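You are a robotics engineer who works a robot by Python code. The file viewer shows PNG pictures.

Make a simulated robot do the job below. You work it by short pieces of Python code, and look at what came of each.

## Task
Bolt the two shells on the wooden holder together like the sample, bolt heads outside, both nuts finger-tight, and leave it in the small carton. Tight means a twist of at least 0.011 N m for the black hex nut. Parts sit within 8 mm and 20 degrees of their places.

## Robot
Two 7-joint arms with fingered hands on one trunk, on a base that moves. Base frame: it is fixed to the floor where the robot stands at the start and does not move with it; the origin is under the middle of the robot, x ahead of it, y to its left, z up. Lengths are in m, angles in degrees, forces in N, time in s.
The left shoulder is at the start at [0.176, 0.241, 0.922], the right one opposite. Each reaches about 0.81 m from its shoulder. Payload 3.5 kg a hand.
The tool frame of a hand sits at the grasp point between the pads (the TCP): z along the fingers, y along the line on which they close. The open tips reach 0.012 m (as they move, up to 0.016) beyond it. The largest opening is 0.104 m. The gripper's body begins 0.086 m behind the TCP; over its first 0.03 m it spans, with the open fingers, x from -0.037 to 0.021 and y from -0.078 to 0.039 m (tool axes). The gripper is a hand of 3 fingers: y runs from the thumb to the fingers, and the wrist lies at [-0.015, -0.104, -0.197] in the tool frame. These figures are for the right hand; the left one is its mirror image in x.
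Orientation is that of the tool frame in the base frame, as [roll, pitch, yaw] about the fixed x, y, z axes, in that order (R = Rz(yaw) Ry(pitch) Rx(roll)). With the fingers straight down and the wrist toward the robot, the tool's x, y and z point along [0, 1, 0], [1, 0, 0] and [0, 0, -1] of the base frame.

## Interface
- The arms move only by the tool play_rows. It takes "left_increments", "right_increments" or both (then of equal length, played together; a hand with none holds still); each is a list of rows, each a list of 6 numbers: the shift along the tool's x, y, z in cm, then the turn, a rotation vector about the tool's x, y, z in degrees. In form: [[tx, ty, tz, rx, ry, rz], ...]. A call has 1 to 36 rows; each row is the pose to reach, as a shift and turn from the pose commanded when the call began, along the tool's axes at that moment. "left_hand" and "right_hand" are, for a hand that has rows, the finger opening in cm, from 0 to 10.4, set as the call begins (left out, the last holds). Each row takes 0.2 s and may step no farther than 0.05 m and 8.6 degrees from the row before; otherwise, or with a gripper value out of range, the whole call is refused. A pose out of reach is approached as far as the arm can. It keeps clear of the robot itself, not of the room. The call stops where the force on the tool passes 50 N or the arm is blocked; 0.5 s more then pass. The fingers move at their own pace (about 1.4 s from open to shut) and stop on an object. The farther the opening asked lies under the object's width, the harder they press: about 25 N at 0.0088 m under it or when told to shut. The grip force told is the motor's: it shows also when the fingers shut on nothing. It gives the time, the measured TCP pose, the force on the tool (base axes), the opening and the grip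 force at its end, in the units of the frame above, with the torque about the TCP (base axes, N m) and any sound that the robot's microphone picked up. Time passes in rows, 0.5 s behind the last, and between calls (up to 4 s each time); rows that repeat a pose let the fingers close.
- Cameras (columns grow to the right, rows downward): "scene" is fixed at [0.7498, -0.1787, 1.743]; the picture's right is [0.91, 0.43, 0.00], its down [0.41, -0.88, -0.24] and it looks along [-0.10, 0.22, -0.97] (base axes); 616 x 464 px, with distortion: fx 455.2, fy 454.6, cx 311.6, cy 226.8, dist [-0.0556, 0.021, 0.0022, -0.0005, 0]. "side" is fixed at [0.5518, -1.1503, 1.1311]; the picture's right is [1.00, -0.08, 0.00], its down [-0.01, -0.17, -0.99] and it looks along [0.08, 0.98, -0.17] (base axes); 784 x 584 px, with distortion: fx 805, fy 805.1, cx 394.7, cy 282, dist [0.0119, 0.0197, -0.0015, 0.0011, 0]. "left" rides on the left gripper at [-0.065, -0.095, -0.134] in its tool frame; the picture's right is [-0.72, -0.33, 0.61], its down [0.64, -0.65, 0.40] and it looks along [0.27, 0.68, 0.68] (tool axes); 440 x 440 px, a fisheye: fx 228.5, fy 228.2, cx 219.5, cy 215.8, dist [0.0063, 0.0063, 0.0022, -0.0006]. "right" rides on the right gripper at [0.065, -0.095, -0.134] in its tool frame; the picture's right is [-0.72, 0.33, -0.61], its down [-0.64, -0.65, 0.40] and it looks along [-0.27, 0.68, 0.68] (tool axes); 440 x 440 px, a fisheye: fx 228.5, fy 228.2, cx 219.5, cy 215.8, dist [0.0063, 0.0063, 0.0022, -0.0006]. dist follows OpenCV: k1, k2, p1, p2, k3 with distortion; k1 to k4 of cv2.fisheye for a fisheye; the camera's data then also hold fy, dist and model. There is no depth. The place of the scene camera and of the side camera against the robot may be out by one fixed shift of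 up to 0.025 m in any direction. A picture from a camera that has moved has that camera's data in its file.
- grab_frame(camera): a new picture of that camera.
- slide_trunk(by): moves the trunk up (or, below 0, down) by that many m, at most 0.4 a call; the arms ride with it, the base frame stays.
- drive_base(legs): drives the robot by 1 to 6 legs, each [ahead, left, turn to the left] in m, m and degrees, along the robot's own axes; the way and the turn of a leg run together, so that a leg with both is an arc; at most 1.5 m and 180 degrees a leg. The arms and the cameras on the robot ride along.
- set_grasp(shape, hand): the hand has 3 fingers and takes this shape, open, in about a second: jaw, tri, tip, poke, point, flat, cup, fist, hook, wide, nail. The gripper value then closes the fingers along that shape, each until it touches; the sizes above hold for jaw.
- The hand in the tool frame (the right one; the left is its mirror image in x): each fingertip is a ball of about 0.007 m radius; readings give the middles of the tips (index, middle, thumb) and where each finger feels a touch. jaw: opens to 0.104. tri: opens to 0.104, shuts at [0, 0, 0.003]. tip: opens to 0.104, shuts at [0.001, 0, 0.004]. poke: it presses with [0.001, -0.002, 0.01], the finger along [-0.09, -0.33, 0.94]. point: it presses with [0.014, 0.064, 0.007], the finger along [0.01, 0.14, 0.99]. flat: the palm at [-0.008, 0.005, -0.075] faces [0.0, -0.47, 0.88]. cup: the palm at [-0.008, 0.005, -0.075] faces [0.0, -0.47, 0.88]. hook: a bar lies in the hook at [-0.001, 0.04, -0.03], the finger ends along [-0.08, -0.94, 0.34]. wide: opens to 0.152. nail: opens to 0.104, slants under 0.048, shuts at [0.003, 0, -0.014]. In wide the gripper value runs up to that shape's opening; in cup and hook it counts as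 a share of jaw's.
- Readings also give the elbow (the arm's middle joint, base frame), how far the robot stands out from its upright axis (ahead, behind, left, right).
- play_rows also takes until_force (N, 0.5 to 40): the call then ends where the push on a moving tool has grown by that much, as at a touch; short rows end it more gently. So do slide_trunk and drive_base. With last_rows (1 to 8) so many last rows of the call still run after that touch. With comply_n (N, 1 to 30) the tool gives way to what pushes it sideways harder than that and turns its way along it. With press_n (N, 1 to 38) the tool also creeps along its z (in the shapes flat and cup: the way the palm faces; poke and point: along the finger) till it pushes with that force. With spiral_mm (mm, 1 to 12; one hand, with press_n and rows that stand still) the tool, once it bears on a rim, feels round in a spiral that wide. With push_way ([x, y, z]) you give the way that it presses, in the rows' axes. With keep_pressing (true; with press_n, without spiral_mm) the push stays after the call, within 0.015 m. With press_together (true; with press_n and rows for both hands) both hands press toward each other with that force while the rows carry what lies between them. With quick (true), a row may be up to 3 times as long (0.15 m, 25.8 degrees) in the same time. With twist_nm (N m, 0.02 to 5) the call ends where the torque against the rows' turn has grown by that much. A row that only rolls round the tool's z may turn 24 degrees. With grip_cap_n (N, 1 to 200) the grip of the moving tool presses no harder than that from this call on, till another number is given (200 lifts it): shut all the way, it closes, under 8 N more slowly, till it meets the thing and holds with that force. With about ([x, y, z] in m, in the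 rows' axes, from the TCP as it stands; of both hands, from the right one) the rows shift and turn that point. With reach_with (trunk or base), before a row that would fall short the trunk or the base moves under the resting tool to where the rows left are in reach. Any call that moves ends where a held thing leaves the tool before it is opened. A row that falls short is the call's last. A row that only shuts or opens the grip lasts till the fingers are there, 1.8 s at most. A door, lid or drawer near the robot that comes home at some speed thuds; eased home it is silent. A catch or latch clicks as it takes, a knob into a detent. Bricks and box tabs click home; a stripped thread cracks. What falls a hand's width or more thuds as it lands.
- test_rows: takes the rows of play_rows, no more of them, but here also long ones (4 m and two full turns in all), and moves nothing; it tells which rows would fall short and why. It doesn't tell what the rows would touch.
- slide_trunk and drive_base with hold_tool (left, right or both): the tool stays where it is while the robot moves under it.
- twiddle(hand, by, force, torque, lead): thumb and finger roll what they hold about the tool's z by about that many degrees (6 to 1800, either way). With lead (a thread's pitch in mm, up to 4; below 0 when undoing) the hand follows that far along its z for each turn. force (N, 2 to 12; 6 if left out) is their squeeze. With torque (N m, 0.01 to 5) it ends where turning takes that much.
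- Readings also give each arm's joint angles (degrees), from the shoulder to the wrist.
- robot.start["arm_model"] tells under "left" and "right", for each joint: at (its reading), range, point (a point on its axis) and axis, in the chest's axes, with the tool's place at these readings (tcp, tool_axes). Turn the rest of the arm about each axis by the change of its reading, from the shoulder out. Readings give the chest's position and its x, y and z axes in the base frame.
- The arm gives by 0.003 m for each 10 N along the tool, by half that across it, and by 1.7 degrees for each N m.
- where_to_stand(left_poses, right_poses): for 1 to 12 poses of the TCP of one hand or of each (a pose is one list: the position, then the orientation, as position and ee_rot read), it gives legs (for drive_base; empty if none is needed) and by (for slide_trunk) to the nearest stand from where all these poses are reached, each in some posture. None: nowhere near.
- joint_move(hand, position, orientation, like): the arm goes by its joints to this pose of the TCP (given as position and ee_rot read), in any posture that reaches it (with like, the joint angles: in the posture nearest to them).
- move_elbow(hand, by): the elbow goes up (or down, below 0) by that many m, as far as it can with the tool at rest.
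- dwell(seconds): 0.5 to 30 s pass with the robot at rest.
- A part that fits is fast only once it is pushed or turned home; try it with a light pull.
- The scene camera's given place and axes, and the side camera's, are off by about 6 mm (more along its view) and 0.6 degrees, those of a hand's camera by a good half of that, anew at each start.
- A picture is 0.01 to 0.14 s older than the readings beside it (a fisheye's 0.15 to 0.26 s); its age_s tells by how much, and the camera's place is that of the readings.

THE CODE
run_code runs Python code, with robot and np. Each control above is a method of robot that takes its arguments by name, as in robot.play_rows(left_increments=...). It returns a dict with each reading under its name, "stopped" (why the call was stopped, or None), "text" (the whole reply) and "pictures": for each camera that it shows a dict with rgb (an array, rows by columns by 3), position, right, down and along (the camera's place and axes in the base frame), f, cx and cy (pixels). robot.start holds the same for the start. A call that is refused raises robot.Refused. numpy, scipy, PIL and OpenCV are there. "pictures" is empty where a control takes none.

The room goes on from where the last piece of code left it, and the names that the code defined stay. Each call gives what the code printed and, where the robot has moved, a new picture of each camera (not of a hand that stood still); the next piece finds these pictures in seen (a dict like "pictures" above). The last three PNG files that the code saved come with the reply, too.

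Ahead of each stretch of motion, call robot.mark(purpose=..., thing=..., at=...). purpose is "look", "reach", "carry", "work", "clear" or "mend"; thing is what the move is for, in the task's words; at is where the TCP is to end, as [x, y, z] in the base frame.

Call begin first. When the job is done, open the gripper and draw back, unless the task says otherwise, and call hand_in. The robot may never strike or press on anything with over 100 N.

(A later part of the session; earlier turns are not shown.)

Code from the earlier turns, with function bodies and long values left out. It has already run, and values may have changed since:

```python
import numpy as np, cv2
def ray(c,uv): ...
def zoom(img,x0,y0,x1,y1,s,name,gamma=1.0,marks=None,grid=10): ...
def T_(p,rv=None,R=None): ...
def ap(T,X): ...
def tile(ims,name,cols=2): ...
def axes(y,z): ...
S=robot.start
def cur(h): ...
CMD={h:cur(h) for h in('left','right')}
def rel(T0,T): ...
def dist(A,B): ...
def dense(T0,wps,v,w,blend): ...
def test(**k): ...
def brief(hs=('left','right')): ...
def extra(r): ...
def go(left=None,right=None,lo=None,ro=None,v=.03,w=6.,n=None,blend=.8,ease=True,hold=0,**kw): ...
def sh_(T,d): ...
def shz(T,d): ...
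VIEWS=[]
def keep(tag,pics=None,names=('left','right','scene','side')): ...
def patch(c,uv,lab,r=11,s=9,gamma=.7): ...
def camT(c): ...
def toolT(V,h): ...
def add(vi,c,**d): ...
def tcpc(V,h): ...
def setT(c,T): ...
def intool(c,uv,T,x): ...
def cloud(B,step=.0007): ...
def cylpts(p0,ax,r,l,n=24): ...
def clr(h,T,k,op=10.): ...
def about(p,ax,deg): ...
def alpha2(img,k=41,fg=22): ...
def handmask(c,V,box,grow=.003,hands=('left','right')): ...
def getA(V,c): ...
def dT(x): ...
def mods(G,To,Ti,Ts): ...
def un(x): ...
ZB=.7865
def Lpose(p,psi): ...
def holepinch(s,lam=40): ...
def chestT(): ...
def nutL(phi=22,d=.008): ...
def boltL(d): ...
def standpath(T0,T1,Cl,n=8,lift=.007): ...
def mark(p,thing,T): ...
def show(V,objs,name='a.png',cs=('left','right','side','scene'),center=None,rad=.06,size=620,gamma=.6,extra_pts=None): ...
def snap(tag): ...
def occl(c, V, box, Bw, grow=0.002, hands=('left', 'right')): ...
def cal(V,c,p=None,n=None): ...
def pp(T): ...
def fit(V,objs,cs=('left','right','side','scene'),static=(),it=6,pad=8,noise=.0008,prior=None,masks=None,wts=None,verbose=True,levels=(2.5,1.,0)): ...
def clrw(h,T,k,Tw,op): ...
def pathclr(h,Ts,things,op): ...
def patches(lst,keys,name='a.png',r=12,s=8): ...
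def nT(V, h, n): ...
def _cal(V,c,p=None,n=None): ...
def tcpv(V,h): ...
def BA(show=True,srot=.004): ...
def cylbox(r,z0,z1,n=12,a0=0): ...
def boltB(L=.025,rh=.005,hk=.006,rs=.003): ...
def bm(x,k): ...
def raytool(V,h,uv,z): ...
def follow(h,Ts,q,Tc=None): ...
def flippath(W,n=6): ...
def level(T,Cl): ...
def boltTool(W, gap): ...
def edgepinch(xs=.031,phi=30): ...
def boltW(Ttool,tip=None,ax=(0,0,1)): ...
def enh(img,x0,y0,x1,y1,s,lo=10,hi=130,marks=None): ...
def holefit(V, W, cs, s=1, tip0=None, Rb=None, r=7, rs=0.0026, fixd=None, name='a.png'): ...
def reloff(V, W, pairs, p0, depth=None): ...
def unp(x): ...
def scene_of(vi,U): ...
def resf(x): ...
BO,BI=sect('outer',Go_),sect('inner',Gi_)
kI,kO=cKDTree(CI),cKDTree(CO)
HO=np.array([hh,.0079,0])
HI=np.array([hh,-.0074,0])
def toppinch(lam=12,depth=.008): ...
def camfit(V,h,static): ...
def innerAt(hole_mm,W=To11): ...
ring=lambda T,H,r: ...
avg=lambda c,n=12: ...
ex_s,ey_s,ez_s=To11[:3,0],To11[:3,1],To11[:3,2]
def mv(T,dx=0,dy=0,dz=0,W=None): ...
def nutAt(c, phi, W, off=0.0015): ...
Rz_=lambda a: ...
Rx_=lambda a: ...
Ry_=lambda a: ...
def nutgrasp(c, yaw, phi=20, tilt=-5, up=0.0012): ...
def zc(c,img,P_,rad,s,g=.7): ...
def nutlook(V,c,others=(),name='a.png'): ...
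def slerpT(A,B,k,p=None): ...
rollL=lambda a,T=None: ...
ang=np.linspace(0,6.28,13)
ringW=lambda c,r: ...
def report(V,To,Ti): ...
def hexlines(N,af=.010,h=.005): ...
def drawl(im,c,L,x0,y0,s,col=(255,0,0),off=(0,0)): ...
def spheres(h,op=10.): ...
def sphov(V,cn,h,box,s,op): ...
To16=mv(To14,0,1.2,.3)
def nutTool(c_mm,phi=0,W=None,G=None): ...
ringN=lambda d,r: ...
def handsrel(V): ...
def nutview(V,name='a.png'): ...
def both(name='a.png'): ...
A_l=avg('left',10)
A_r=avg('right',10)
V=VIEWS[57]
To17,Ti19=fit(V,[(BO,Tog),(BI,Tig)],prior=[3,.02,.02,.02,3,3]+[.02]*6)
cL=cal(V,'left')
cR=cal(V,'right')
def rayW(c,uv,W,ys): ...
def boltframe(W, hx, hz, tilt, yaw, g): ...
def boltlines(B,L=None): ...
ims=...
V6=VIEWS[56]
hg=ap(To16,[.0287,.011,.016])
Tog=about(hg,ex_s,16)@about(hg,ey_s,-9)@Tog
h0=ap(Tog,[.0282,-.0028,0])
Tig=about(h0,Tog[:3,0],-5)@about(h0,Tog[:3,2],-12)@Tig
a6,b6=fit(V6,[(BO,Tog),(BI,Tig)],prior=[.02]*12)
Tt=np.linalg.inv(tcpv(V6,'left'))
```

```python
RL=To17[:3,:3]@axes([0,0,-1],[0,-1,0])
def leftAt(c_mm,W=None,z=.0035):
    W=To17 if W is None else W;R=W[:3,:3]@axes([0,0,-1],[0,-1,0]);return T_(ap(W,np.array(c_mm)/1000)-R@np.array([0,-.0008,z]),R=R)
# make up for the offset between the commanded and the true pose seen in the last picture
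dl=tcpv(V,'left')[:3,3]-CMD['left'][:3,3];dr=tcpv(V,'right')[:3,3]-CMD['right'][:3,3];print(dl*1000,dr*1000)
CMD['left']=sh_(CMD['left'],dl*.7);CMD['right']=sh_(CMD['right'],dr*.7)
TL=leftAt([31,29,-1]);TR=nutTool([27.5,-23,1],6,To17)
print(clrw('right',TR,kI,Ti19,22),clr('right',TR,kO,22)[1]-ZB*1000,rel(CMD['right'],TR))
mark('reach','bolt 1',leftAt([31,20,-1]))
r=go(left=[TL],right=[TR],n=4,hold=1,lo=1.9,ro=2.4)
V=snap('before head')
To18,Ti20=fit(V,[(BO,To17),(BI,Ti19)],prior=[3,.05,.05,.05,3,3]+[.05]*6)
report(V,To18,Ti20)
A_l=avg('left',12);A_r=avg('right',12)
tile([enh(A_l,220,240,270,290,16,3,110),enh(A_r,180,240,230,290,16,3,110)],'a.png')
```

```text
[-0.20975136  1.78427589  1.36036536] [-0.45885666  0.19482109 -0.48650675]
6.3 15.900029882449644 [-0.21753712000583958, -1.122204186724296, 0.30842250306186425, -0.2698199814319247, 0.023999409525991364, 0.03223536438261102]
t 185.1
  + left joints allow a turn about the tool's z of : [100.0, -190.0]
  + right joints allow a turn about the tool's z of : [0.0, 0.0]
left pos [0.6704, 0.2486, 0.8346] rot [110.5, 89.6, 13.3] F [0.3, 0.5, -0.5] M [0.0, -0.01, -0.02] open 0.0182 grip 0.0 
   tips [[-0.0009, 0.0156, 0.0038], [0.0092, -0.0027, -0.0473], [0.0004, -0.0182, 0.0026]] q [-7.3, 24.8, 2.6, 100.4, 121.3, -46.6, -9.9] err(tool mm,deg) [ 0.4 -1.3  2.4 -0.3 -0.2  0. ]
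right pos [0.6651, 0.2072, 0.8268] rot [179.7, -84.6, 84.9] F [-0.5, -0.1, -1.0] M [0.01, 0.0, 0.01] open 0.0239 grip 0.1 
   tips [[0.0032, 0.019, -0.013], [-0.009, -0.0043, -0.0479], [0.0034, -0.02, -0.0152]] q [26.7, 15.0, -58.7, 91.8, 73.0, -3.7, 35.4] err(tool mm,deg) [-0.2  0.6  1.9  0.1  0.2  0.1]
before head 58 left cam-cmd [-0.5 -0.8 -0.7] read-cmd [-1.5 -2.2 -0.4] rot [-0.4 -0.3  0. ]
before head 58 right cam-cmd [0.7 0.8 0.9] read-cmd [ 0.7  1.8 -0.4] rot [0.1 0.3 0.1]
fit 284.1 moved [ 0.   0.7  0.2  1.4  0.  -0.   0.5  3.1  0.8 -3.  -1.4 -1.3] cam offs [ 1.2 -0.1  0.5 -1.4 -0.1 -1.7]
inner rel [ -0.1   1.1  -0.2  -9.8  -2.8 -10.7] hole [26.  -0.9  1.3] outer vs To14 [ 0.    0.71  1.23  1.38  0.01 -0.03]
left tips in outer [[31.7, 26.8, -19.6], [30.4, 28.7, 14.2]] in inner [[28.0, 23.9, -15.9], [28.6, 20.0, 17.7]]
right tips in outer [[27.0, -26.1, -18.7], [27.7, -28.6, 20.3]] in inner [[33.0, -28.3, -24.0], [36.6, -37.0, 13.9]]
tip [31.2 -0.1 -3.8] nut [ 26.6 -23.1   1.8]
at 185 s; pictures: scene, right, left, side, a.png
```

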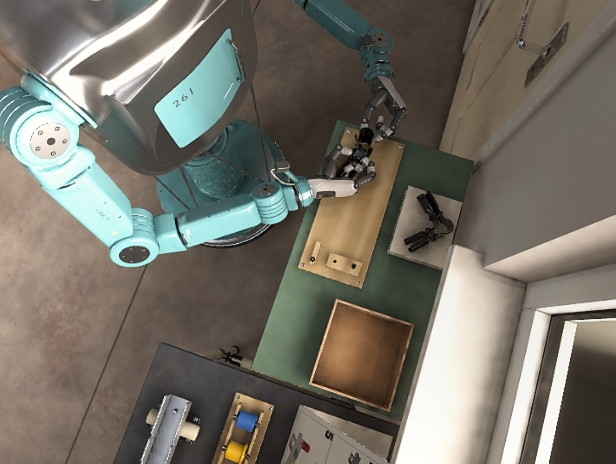

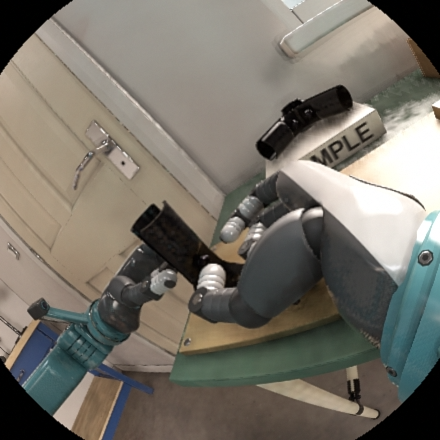

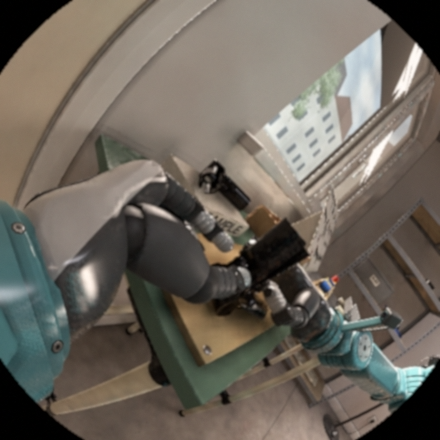

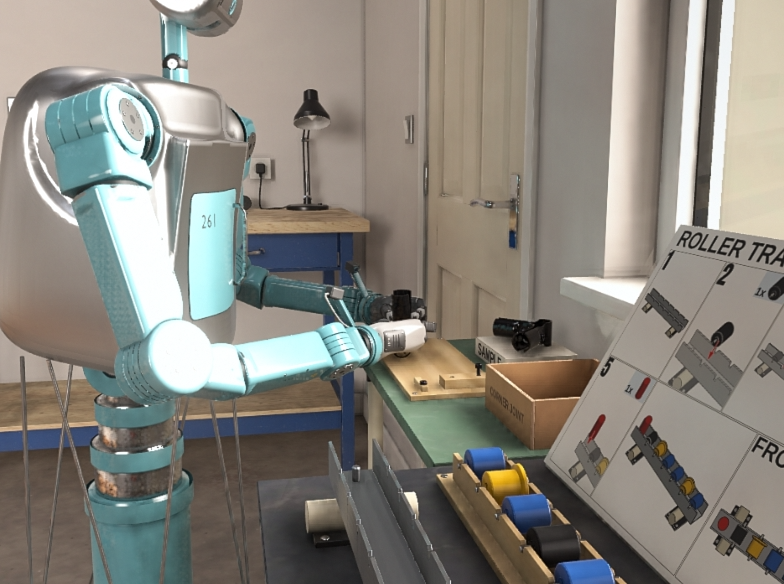

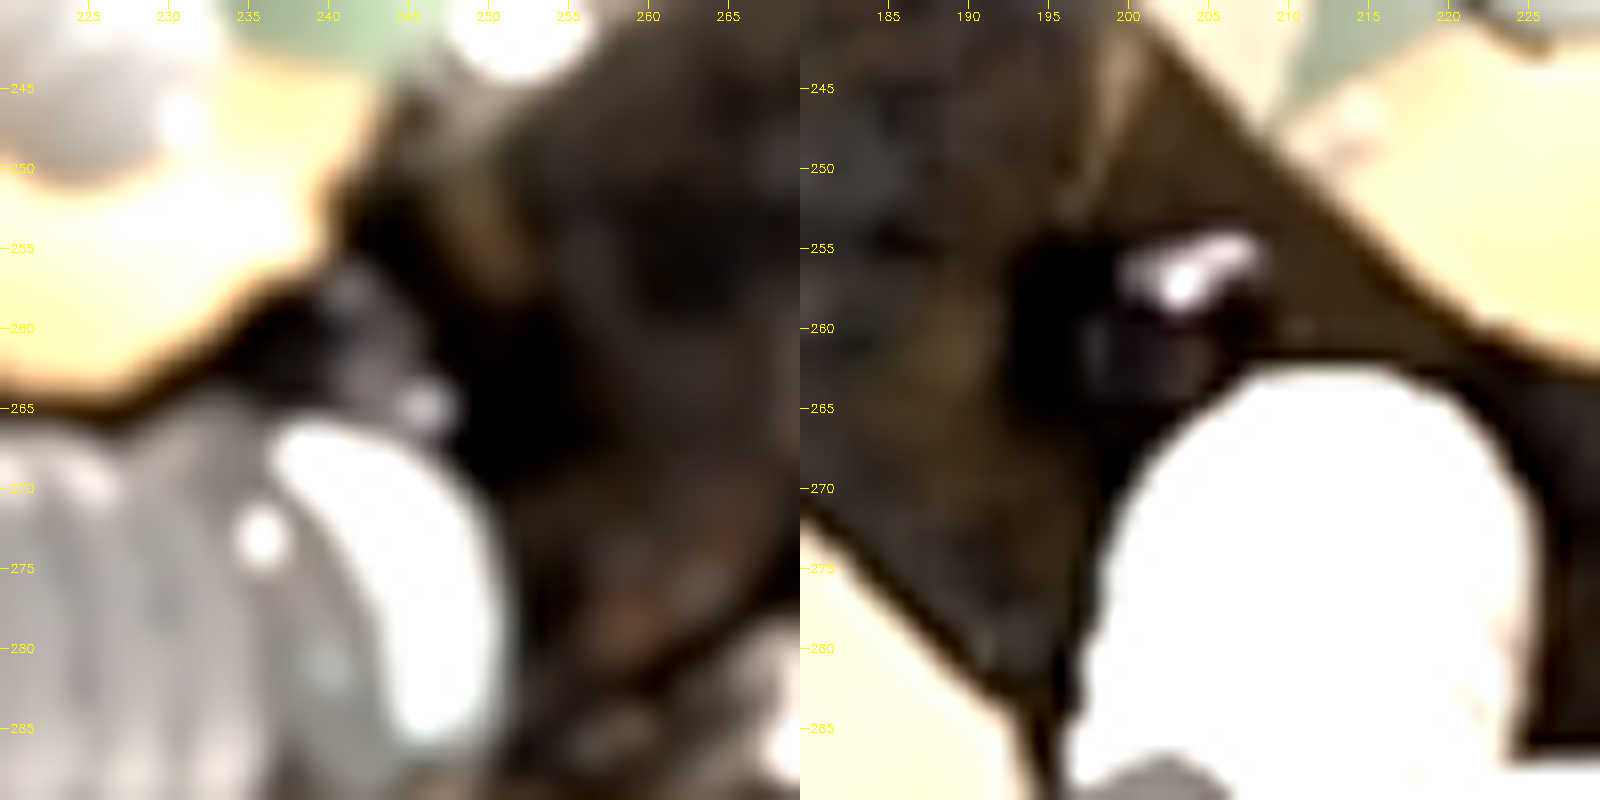

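```python
cL=cal(V,'left');cR=cal(V,'right')
print('head',rayW(cL,(240.7,263.5),To18,(15,18,21,24)));print('head57',rayW(cal(VIEWS[57],'left'),(256.7,276),To17,(15,18,21,24)))
print('nut',rayW(cR,(204,262),To18,(-3,-5,-7,-9,-11)))
print([raytool(V,'left',(240.7,263.5),z).tolist() for z in (6,9,12,15)])
print([raytool(V,'right',(204,262),z).tolist() for z in (3,6,9,12)])
show(V,[ap(To18,BO),ap(Ti20,BI)],'b.png',rad=.07)
```

```text
head [[30.8, 15.0, -2.5], [31.9, 18.0, -0.8], [33.1, 21.0, 1.0], [34.3, 24.0, 2.8]]
head57 [[31.7, 15.0, -1.8], [32.7, 18.0, -0.2], [33.7, 21.0, 1.4], [34.8, 24.0, 3.0]]
nut [[22.9, -3.0, -0.8], [24.0, -5.0, 0.5], [25.2, -7.0, 1.8], [26.3, -9.0, 3.2], [27.4, -11.0, 4.5]]
[[-3.9, -7.3, 6.0], [-2.7, -5.5, 9.0], [-1.5, -3.6, 12.0], [-0.2, -1.8, 15.0]]
[[4.6, -3.6, 3.0], [3.3, -1.6, 6.0], [2.0, 0.3, 9.0], [0.7, 2.3, 12.0]]
at 185 s; pictures: b.png
```

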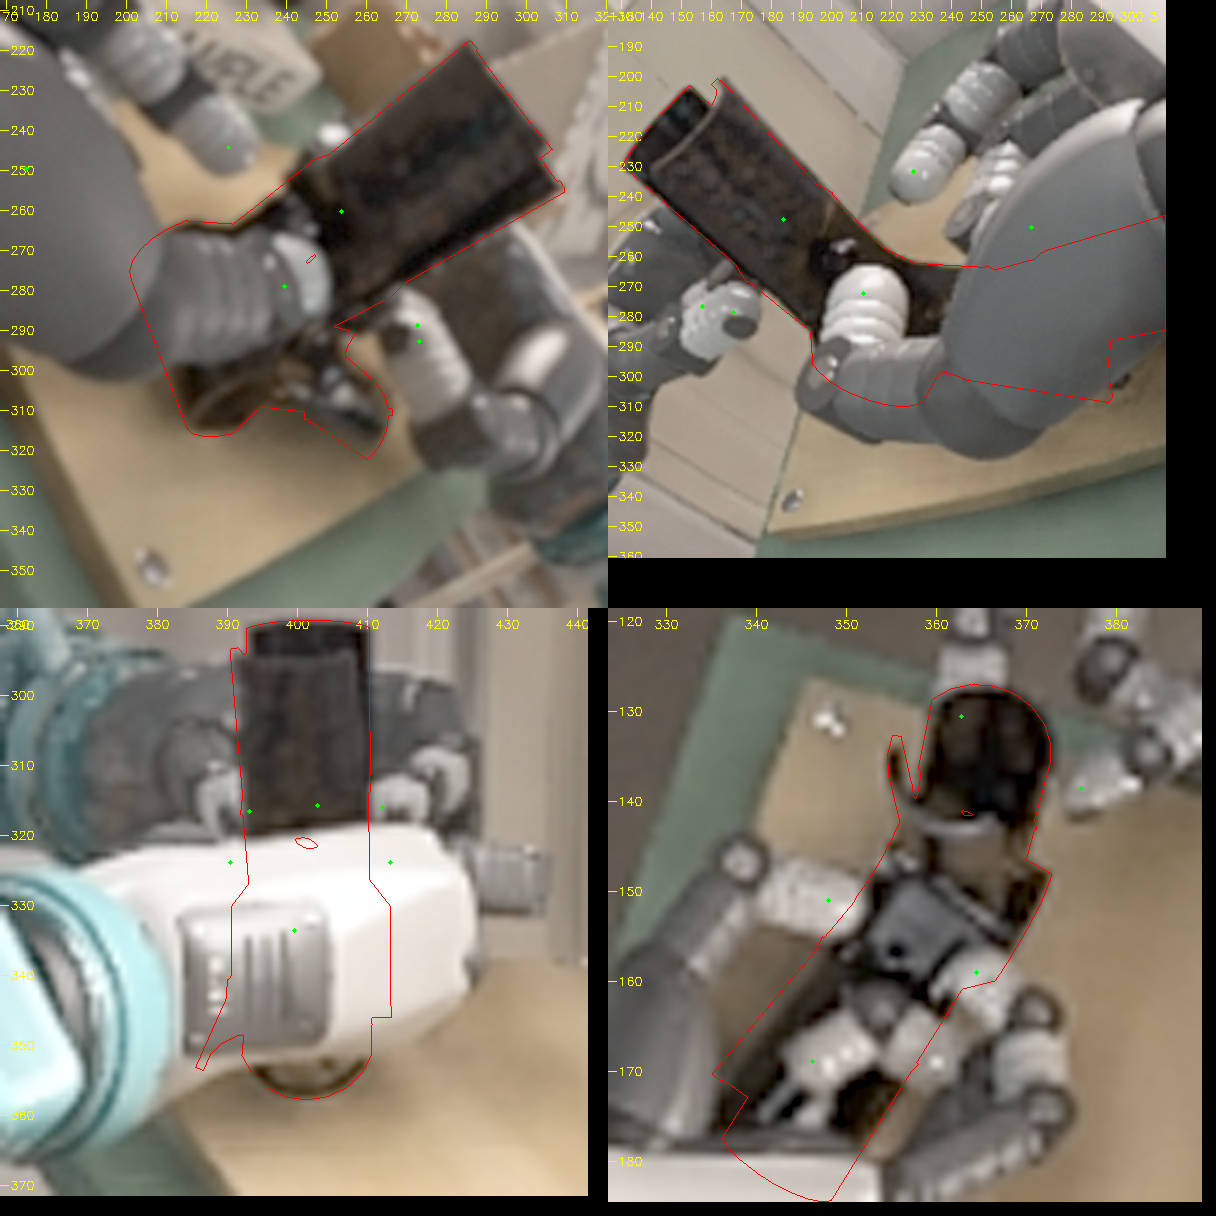

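```python
TL=shz(CMD['left'],[-.0006,-.0017,.0090])
mark('reach','bolt 1',TL)
r=go(left=[TL],n=3,hold=1)
V=snap('at head')
im1=enh(avg('left',12),210,235,260,285,16,3,110)
r=go(left=[TL],n=1,hold=3,lo=0,grip_cap_n=9)
V=snap('head gripped')
tile([im1,enh(avg('left',12),210,235,260,285,16,3,110),enh(avg('right',12),180,240,230,290,16,3,110),zoom(avg('scene',6),340,118,390,168,16,None,.55)],'a.png')
```

```text
t 186.0
  + left joints allow a turn about the tool's z of : [100.0, -200.0]
left pos [0.6688, 0.2404, 0.8356] rot [100.4, 89.6, 3.4] F [1.1, -0.5, 0.1] M [0.01, 0.01, -0.01] open 0.0182 grip 0.0 
   tips [[-0.0009, 0.0156, 0.0038], [0.0092, -0.0027, -0.0473], [0.0004, -0.0182, 0.0026]] q [-7.4, 24.3, 1.7, 101.6, 120.2, -45.3, -9.4] err(tool mm,deg) [-0.1 -0.1  1.7 -0.5 -0.3  0. ]
at head 59 left cam-cmd [-0.3 -1.6  1.8] read-cmd [-0.3 -1.7  0.1] rot [-0.4 -0.2  0.1]
at head 59 right cam-cmd [0.9 0.5 1. ] read-cmd [ 0.9  1.6 -0.3] rot [0.1 0.2 0.1]
t 188.0
  + left_mean force : [0.17, -0.17, 0.17]
  + left_touch : [[-0.0015, 0.0069, 0.0067], None, [0.0005, -0.004, 0.0034]]
  + right_mean force : [-0.18, 0.02, -0.17]
  + left joints allow a turn about the tool's z of : [100.0, -200.0]
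left pos [0.669, 0.2405, 0.8355] rot [100.4, 89.6, 3.4] F [1.4, -0.1, 0.7] M [-0.03, 0.03, 0.04] open 0.006 grip 8.7 
   tips [[-0.001, 0.0096, 0.0044], [0.0076, -0.003, -0.0569], [0.0002, -0.0105, 0.0029]] q [-7.4, 24.3, 1.7, 101.6, 120.2, -45.3, -9.4] err(tool mm,deg) [ 0.   0.1  1.6 -0.5 -0.3  0. ]
head gripped 60 left cam-cmd [-0.1 -1.4  1.6] read-cmd [-0.1 -1.6 -0. ] rot [-0.4 -0.3  0. ]
head gripped 60 right cam-cmd [1.  0.6 0.9] read-cmd [ 0.9  1.7 -0.3] rot [0.1 0.2 0.1]
at 188 s; pictures: scene, left, side, a.png
```

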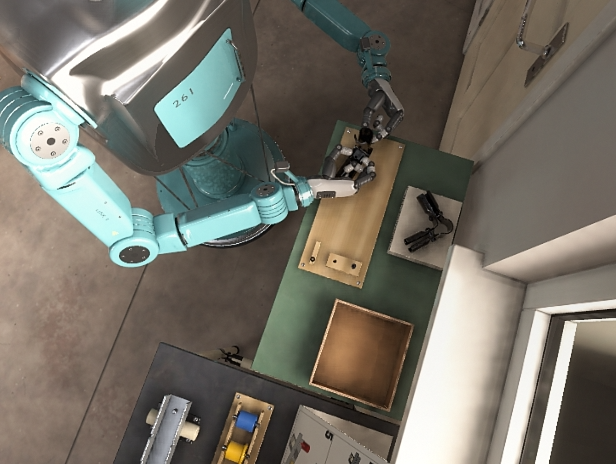

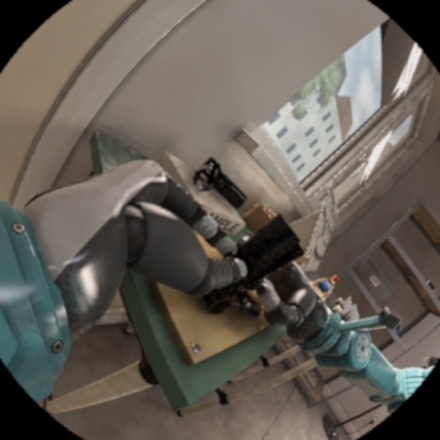

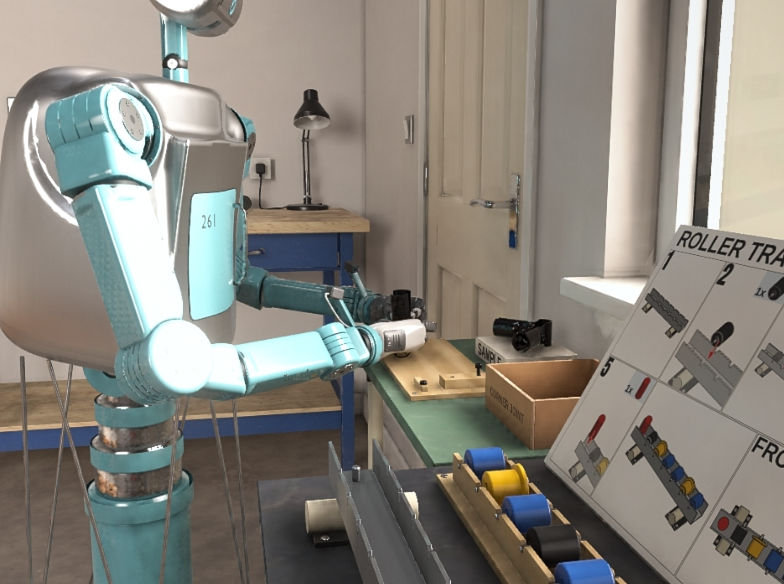

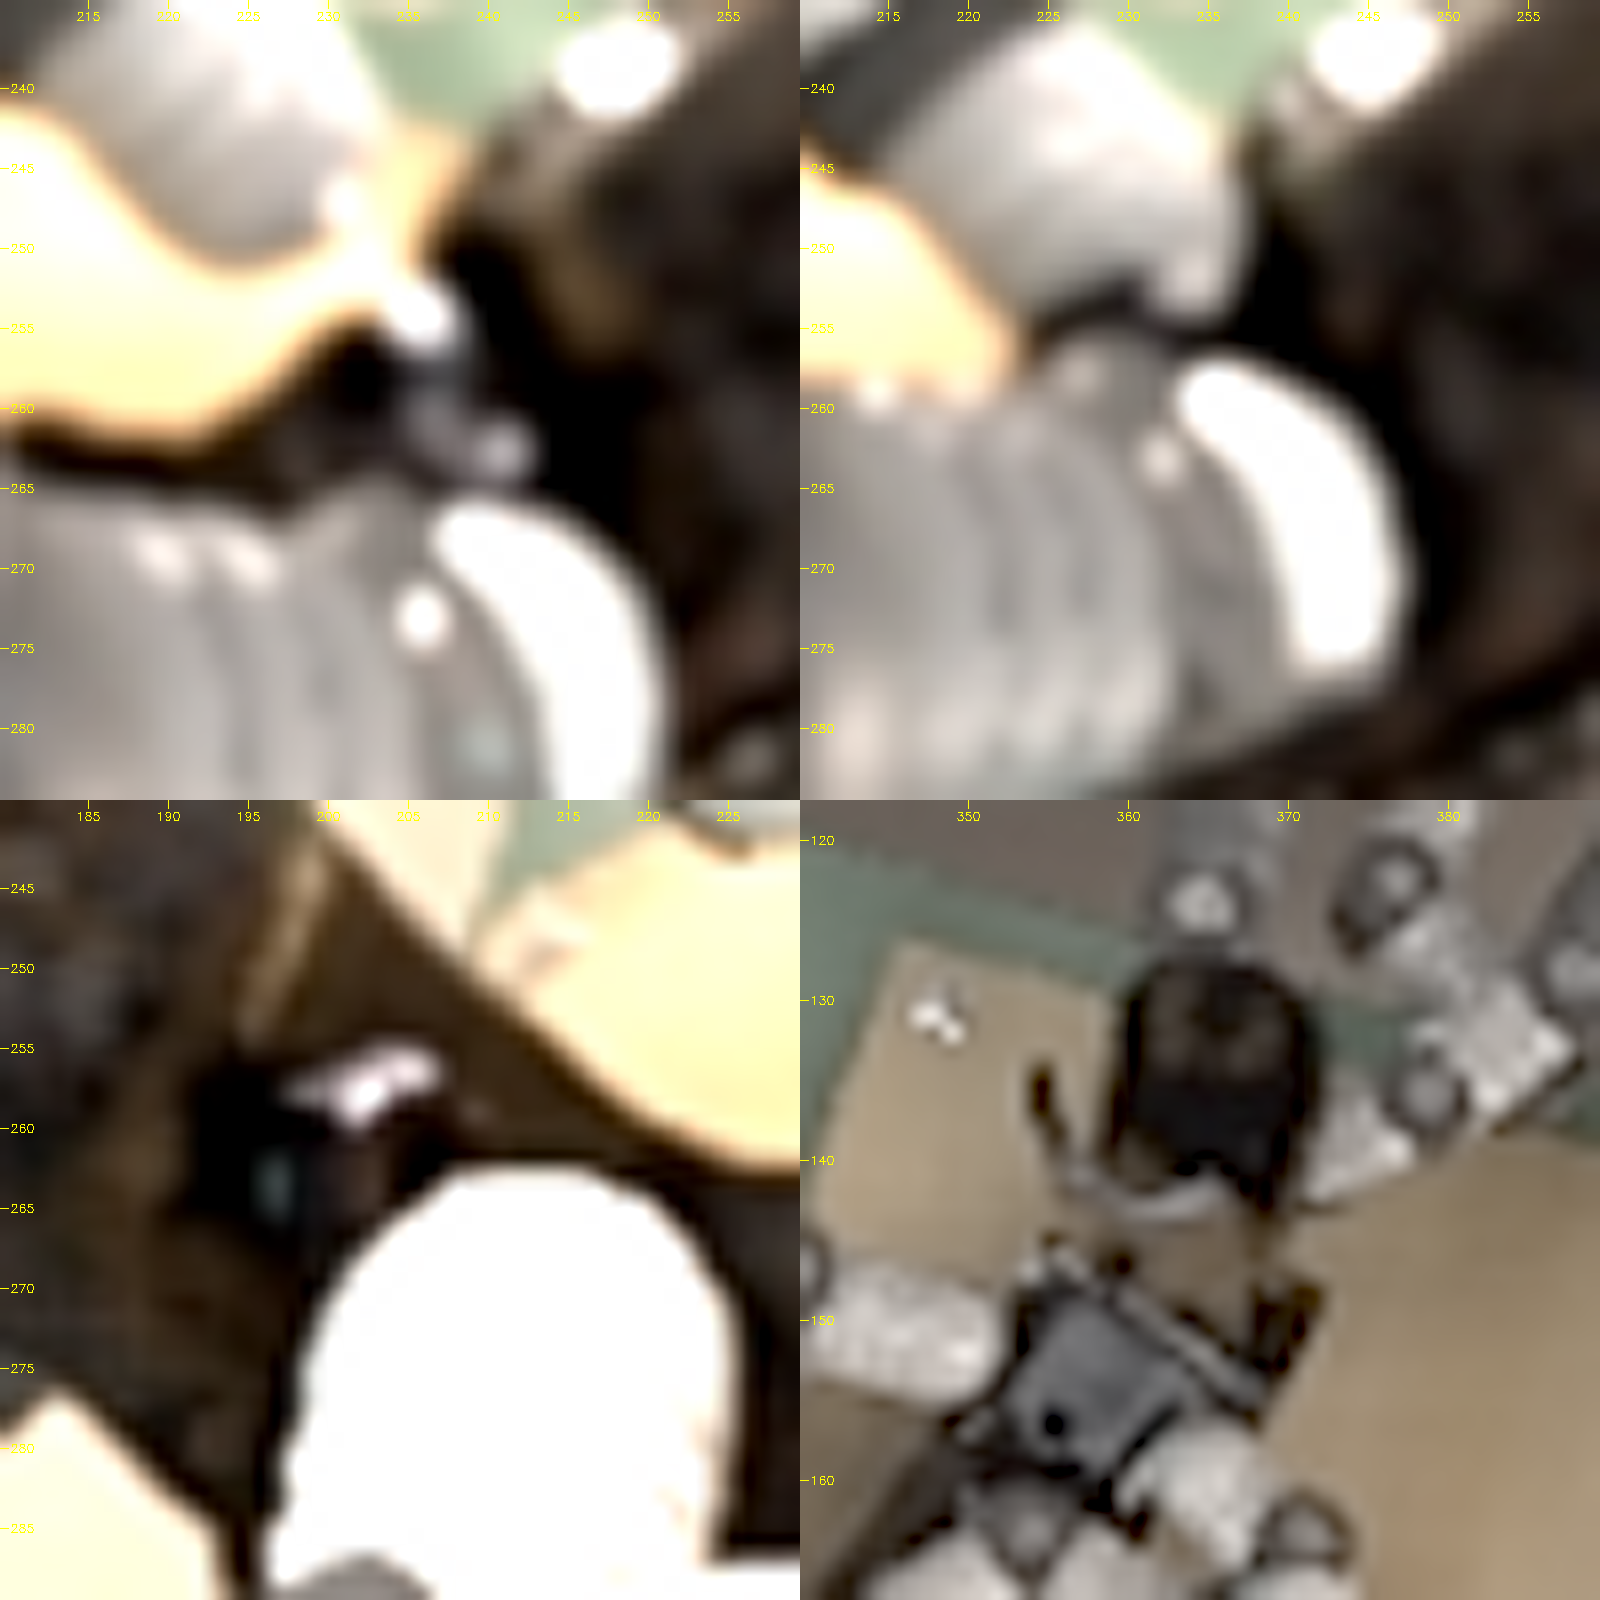

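```python
TL=shz(CMD['left'],[.0038,0,.0005])
mark('work','bolt 1',TL)
r=go(left=[TL],n=3,hold=2)
V=snap('bolt level')
To18,Ti20=fit(V,[(BO,To18),(BI,Ti20)],prior=[3,.05,.05,.05,3,3]+[.05]*6)
report(V,To18,Ti20)
A_r=avg('right',12)
tile([enh(A_r,175,238,225,288,16,3,110),zoom(avg('scene',6),340,118,390,168,16,None,.55)],'a.png')
show(V,[ap(To18,BO),ap(Ti20,BI)],'b.png',rad=.07)
```

```text
t 189.1
  + left_mean force : [-0.45, 0.71, 2.47]
  + left_touch : [[-0.0006, 0.0053, 0.0028], None, [0.0004, -0.0039, 0.0031]]
  + right_mean force : [0.43, 0.03, 0.04]
  + left joints allow a turn about the tool's z of : [100.0, -200.0]
left pos [0.6686, 0.2398, 0.8331] rot [100.4, 89.6, 3.4] F [0.0, 0.2, 2.0] M [-0.05, 0.0, 0.03] open 0.0059 grip 9.1 
   tips [[-0.001, 0.0096, 0.0044], [0.0075, -0.0021, -0.0582], [0.0002, -0.0105, 0.0029]] q [-7.2, 23.9, 1.7, 100.8, 120.4, -45.8, -10.1] err(tool mm,deg) [-1.4 -0.2  1.8 -0.5 -0.3  0. ]
bolt level 61 left cam-cmd [-0.3  0.7  0.2] read-cmd [-0.4 -1.8  1.4] rot [-0.5 -0.2  0. ]
bolt level 61 right cam-cmd [0.8 0.6 1. ] read-cmd [ 0.8  1.7 -0.3] rot [0.1 0.2 0.1]
fit 301.6 moved [-0.  -0.6 -0.1 -0.1 -0.  -0.   1.9  0.9 -0.4  1.8 -0.1 -0.1] cam offs [ 0.7 -0.   0.9 -0.7  0.1 -2. ]
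inner rel [  0.1   1.3  -0.1  -7.6  -3.2 -10.7] hole [28.   0.2  1.5] outer vs To14 [ 0.    0.65  1.22  1.28  0.01 -0.04]
left tips in outer [[29.9, 19.0, -10.9], [28.7, 20.9, 9.1]] in inner [[26.3, 12.8, -9.8], [26.1, 11.9, 10.3]]
right tips in outer [[26.9, -25.3, -19.3], [27.5, -27.8, 19.7]] in inner [[30.9, -29.8, -24.1], [34.6, -37.1, 14.1]]
tip [29.2 -7.4 -1.2] nut [ 26.5 -22.3   1.2]
at 189 s; pictures: scene, left, side, a.png, b.png
```

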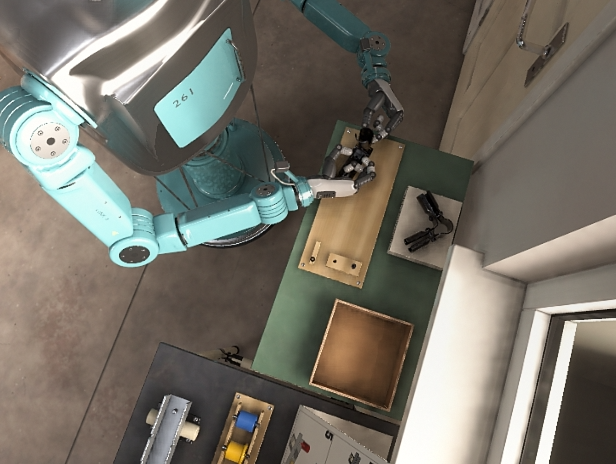

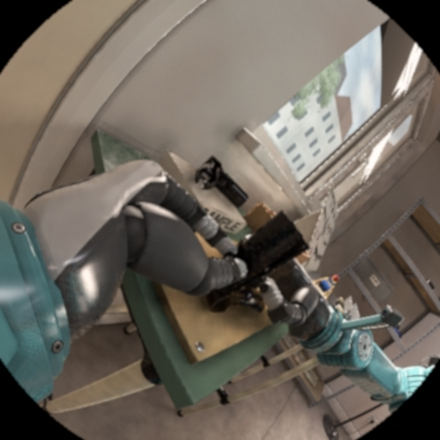

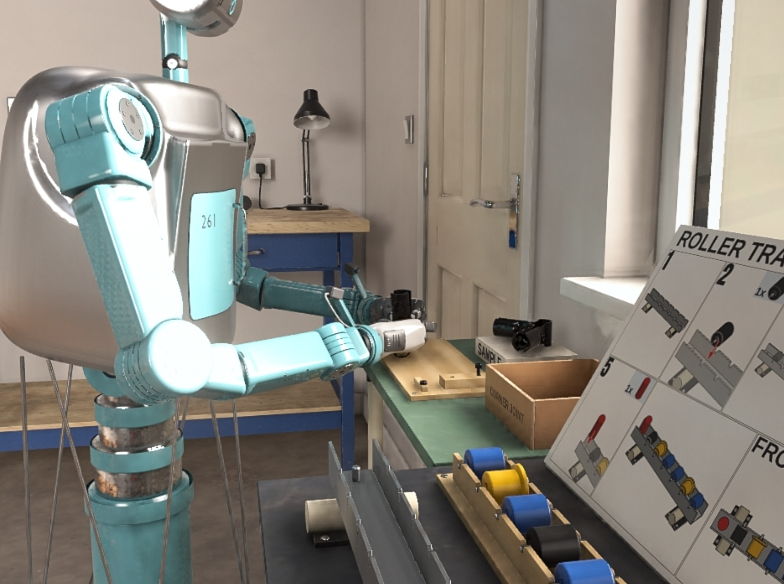

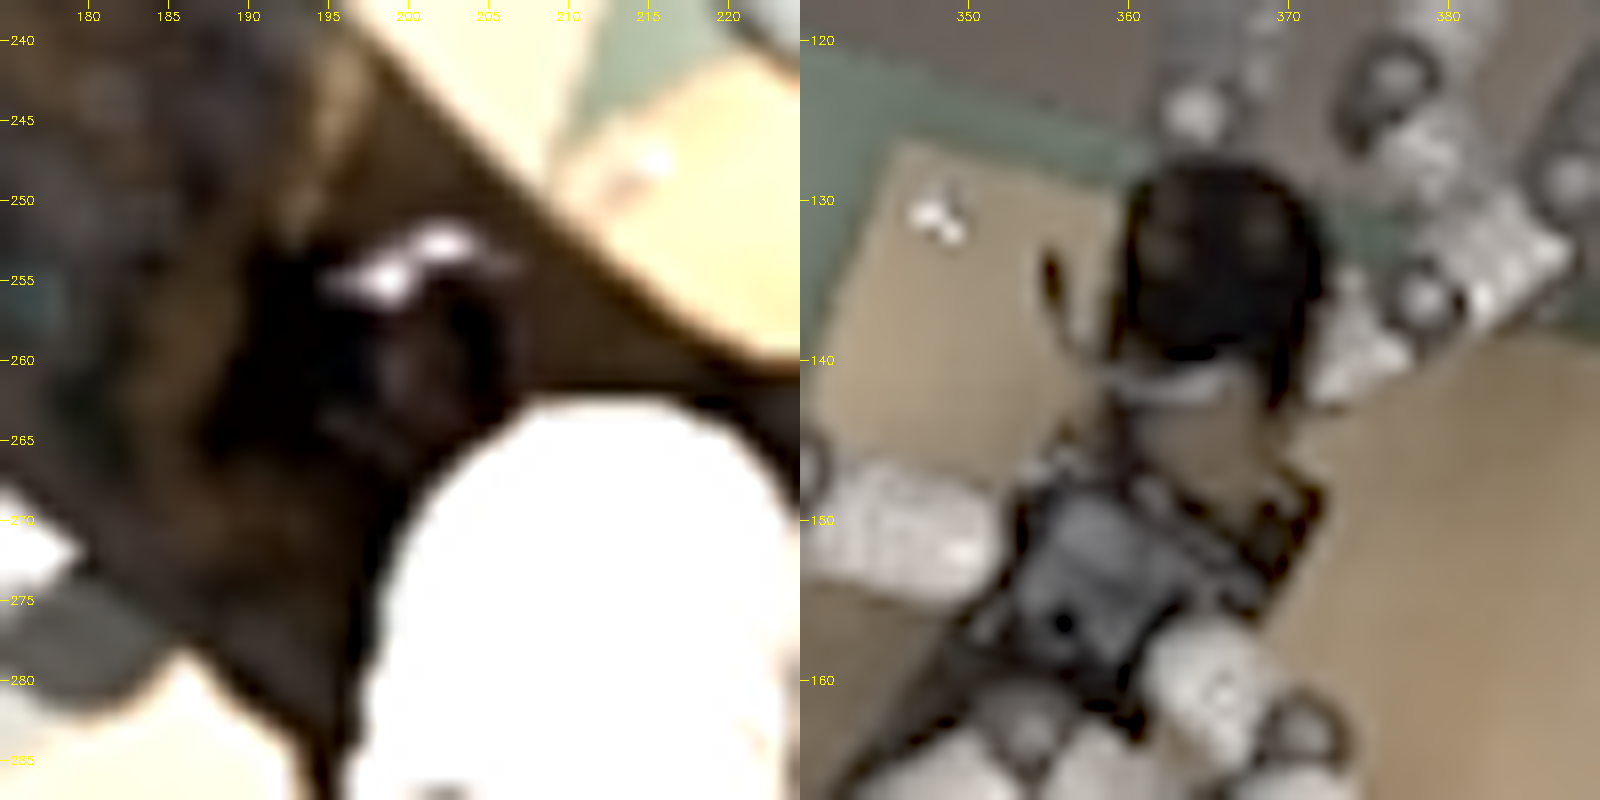

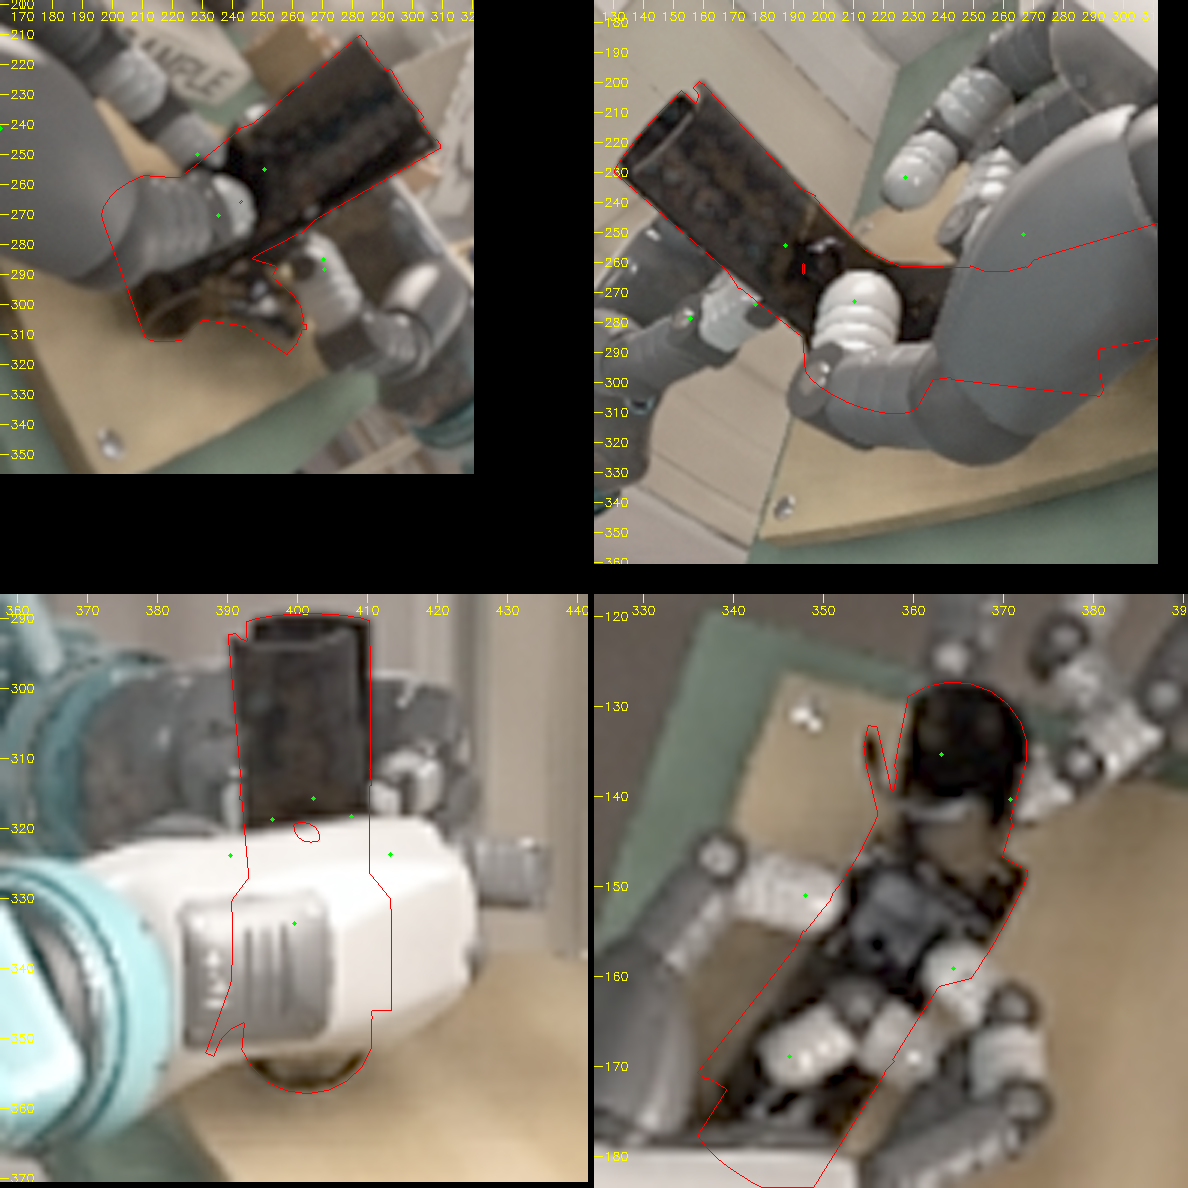

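```python
for z in (6,7.5,9):print(raytool(V,'right',(200.6,260),z))
n_t=raytool(V,'right',(200.6,260),7.5)/1000
d=n_t-np.array([.0033,-.0012,-.0085]);print(d*1000)
TR=shz(CMD['right'],d);TRm=shz(CMD['right'],[d[0],d[1],d[2]-.005])
mark('reach','nut 1',TR)
r=go(right=[TRm,TR],n=5,hold=2,ro=1.35);brief(['left'])
V=snap('at nut 1b')
cR=cal(V,'right');A_r=avg('right',12)
im=enh(A_r,190,234,234,276,18,0,120);drawl(im,cR,hexlines(tcpv(V,'right')@T_([.0033,-.0012,-.0085],R=np.eye(3))),190,234,18)
tile([im,zoom(avg('scene',8),340,122,385,169,16,None,.55)],'a.png')
```

```text
[ 6.5 -2.1  6. ]
[ 5.9 -1.1  7.5]
[ 5.3 -0.1  9. ]
[ 2.6  0.1 16. ]
t 190.7
  + left_mean force : [0.03, 0.91, 1.74]
  + left_touch : [[-0.0013, 0.0054, 0.003], None, [-0.0001, -0.0043, 0.003]]
  + right_mean force : [-0.21, -1.0, -0.6]
  + right_touch : [[0.0072, 0.0096, -0.0076], None, None]
  + right joints allow a turn about the tool's z of : [10.0, 0.0]
right pos [0.6665, 0.22, 0.8292] rot [179.7, -84.6, 84.9] F [0.0, -0.7, -0.2] M [0.0, -0.03, 0.0] open 0.0139 grip 0.0 
   tips [[0.0031, 0.0145, -0.0144], [-0.009, -0.0043, -0.0479], [0.0019, -0.0145, -0.0148]] q [24.2, 11.1, -55.3, 90.8, 68.9, -6.7, 35.4] err(tool mm,deg) [ 0.8  0.6 -1.6  0.1  0.2  0.1]
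left pos [0.6685, 0.2399, 0.8328] rot [100.4, 89.6, 3.4] F [-1.5, 0.5, 1.7] M [-0.03, 0.04, 0.04] open 0.0059 grip 8.4 
   tips [[-0.001, 0.0096, 0.0044], [0.0075, -0.0021, -0.0582], [0.0002, -0.0105, 0.0029]] q [-7.3, 23.9, 1.7, 100.8, 120.4, -45.8, -10.1] err(tool mm,deg) [-1.1 -0.3  1.8 -0.5 -0.3  0. ]
at nut 1b 62 left cam-cmd [-0.4  0.7 -0.2] read-cmd [-0.5 -1.7  1.1] rot [-0.4 -0.2 -0. ]
at nut 1b 62 right cam-cmd [-0.3  0.4  1.5] read-cmd [ 0.5 -1.5  1. ] rot [0.1 0.1 0. ]
at 191 s; pictures: scene, right, side, a.png
```

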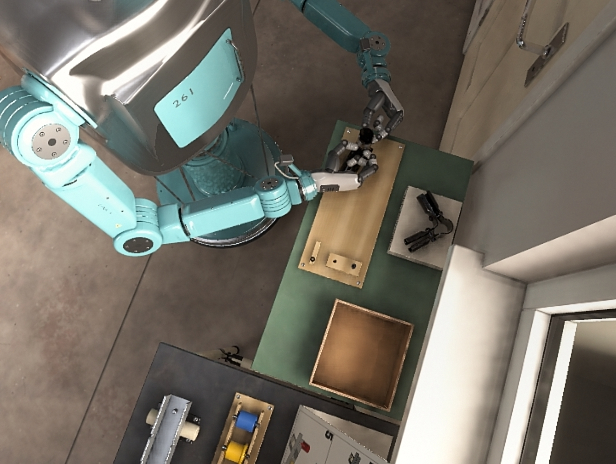

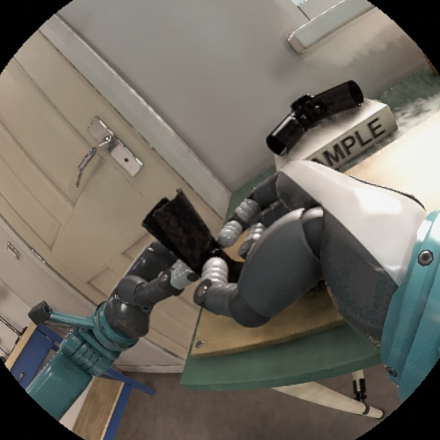

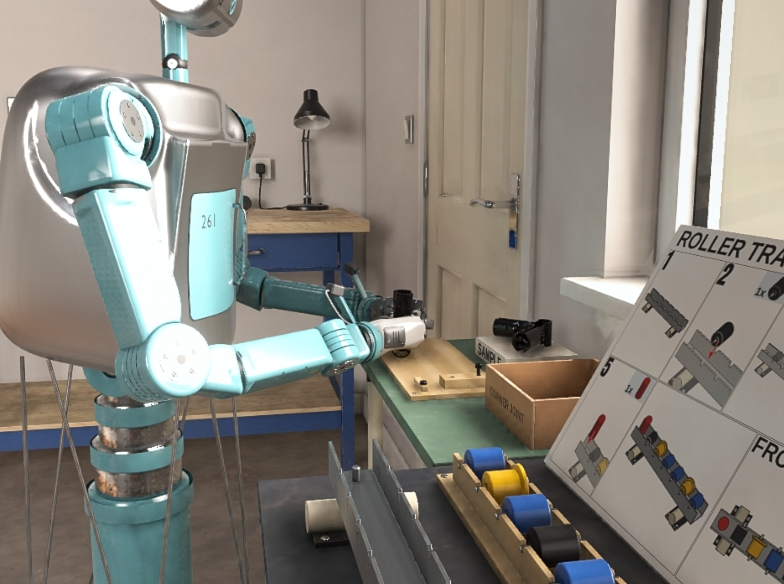

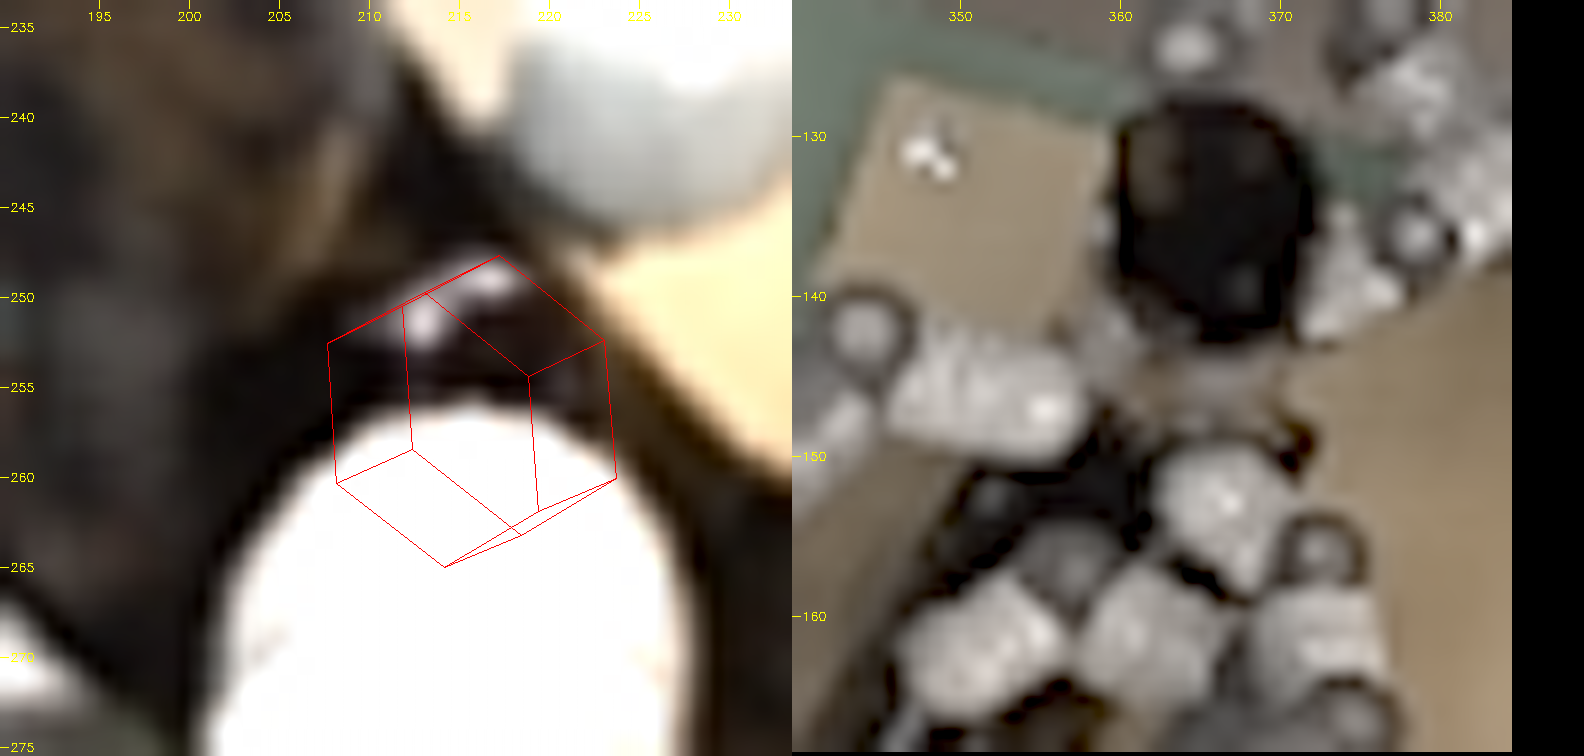

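```python
both('a.png')
brief()
print(S.get('left_touch'),S.get('right_touch'))
from PIL import Image
Image.fromarray(np.hstack([robot.grab_frame(camera='left')['pictures']['left']['rgb'],robot.grab_frame(camera='right')['pictures']['right']['rgb']])).resize((1760,880)).save('b.png')
Image.fromarray(robot.grab_frame(camera='scene')['pictures']['scene']['rgb']).resize((1232,928)).save('c.png')
```

```text
left pos [0.6685, 0.2399, 0.8328] rot [100.4, 89.6, 3.4] F [-1.5, 0.5, 1.7] M [-0.03, 0.04, 0.04] open 0.0059 grip 8.4 
   tips [[-0.001, 0.0096, 0.0044], [0.0075, -0.0021, -0.0582], [0.0002, -0.0105, 0.0029]] q [-7.3, 23.9, 1.7, 100.8, 120.4, -45.8, -10.1] err(tool mm,deg) [-1.1 -0.3  1.8 -0.5 -0.3  0. ]
right pos [0.6665, 0.22, 0.8292] rot [179.7, -84.6, 84.9] F [0.0, -0.7, -0.2] M [0.0, -0.03, 0.0] open 0.0139 grip 0.0 
   tips [[0.0031, 0.0145, -0.0144], [-0.009, -0.0043, -0.0479], [0.0019, -0.0145, -0.0148]] q [24.2, 11.1, -55.3, 90.8, 68.9, -6.7, 35.4] err(tool mm,deg) [ 0.8  0.6 -1.6  0.1  0.2  0.1]
[[-0.0013, 0.0054, 0.003], None, [-0.0001, -0.0043, 0.003]] [[0.0072, 0.0096, -0.0076], None, None]
at 191 s; pictures: a.png, b.png, c.png
```

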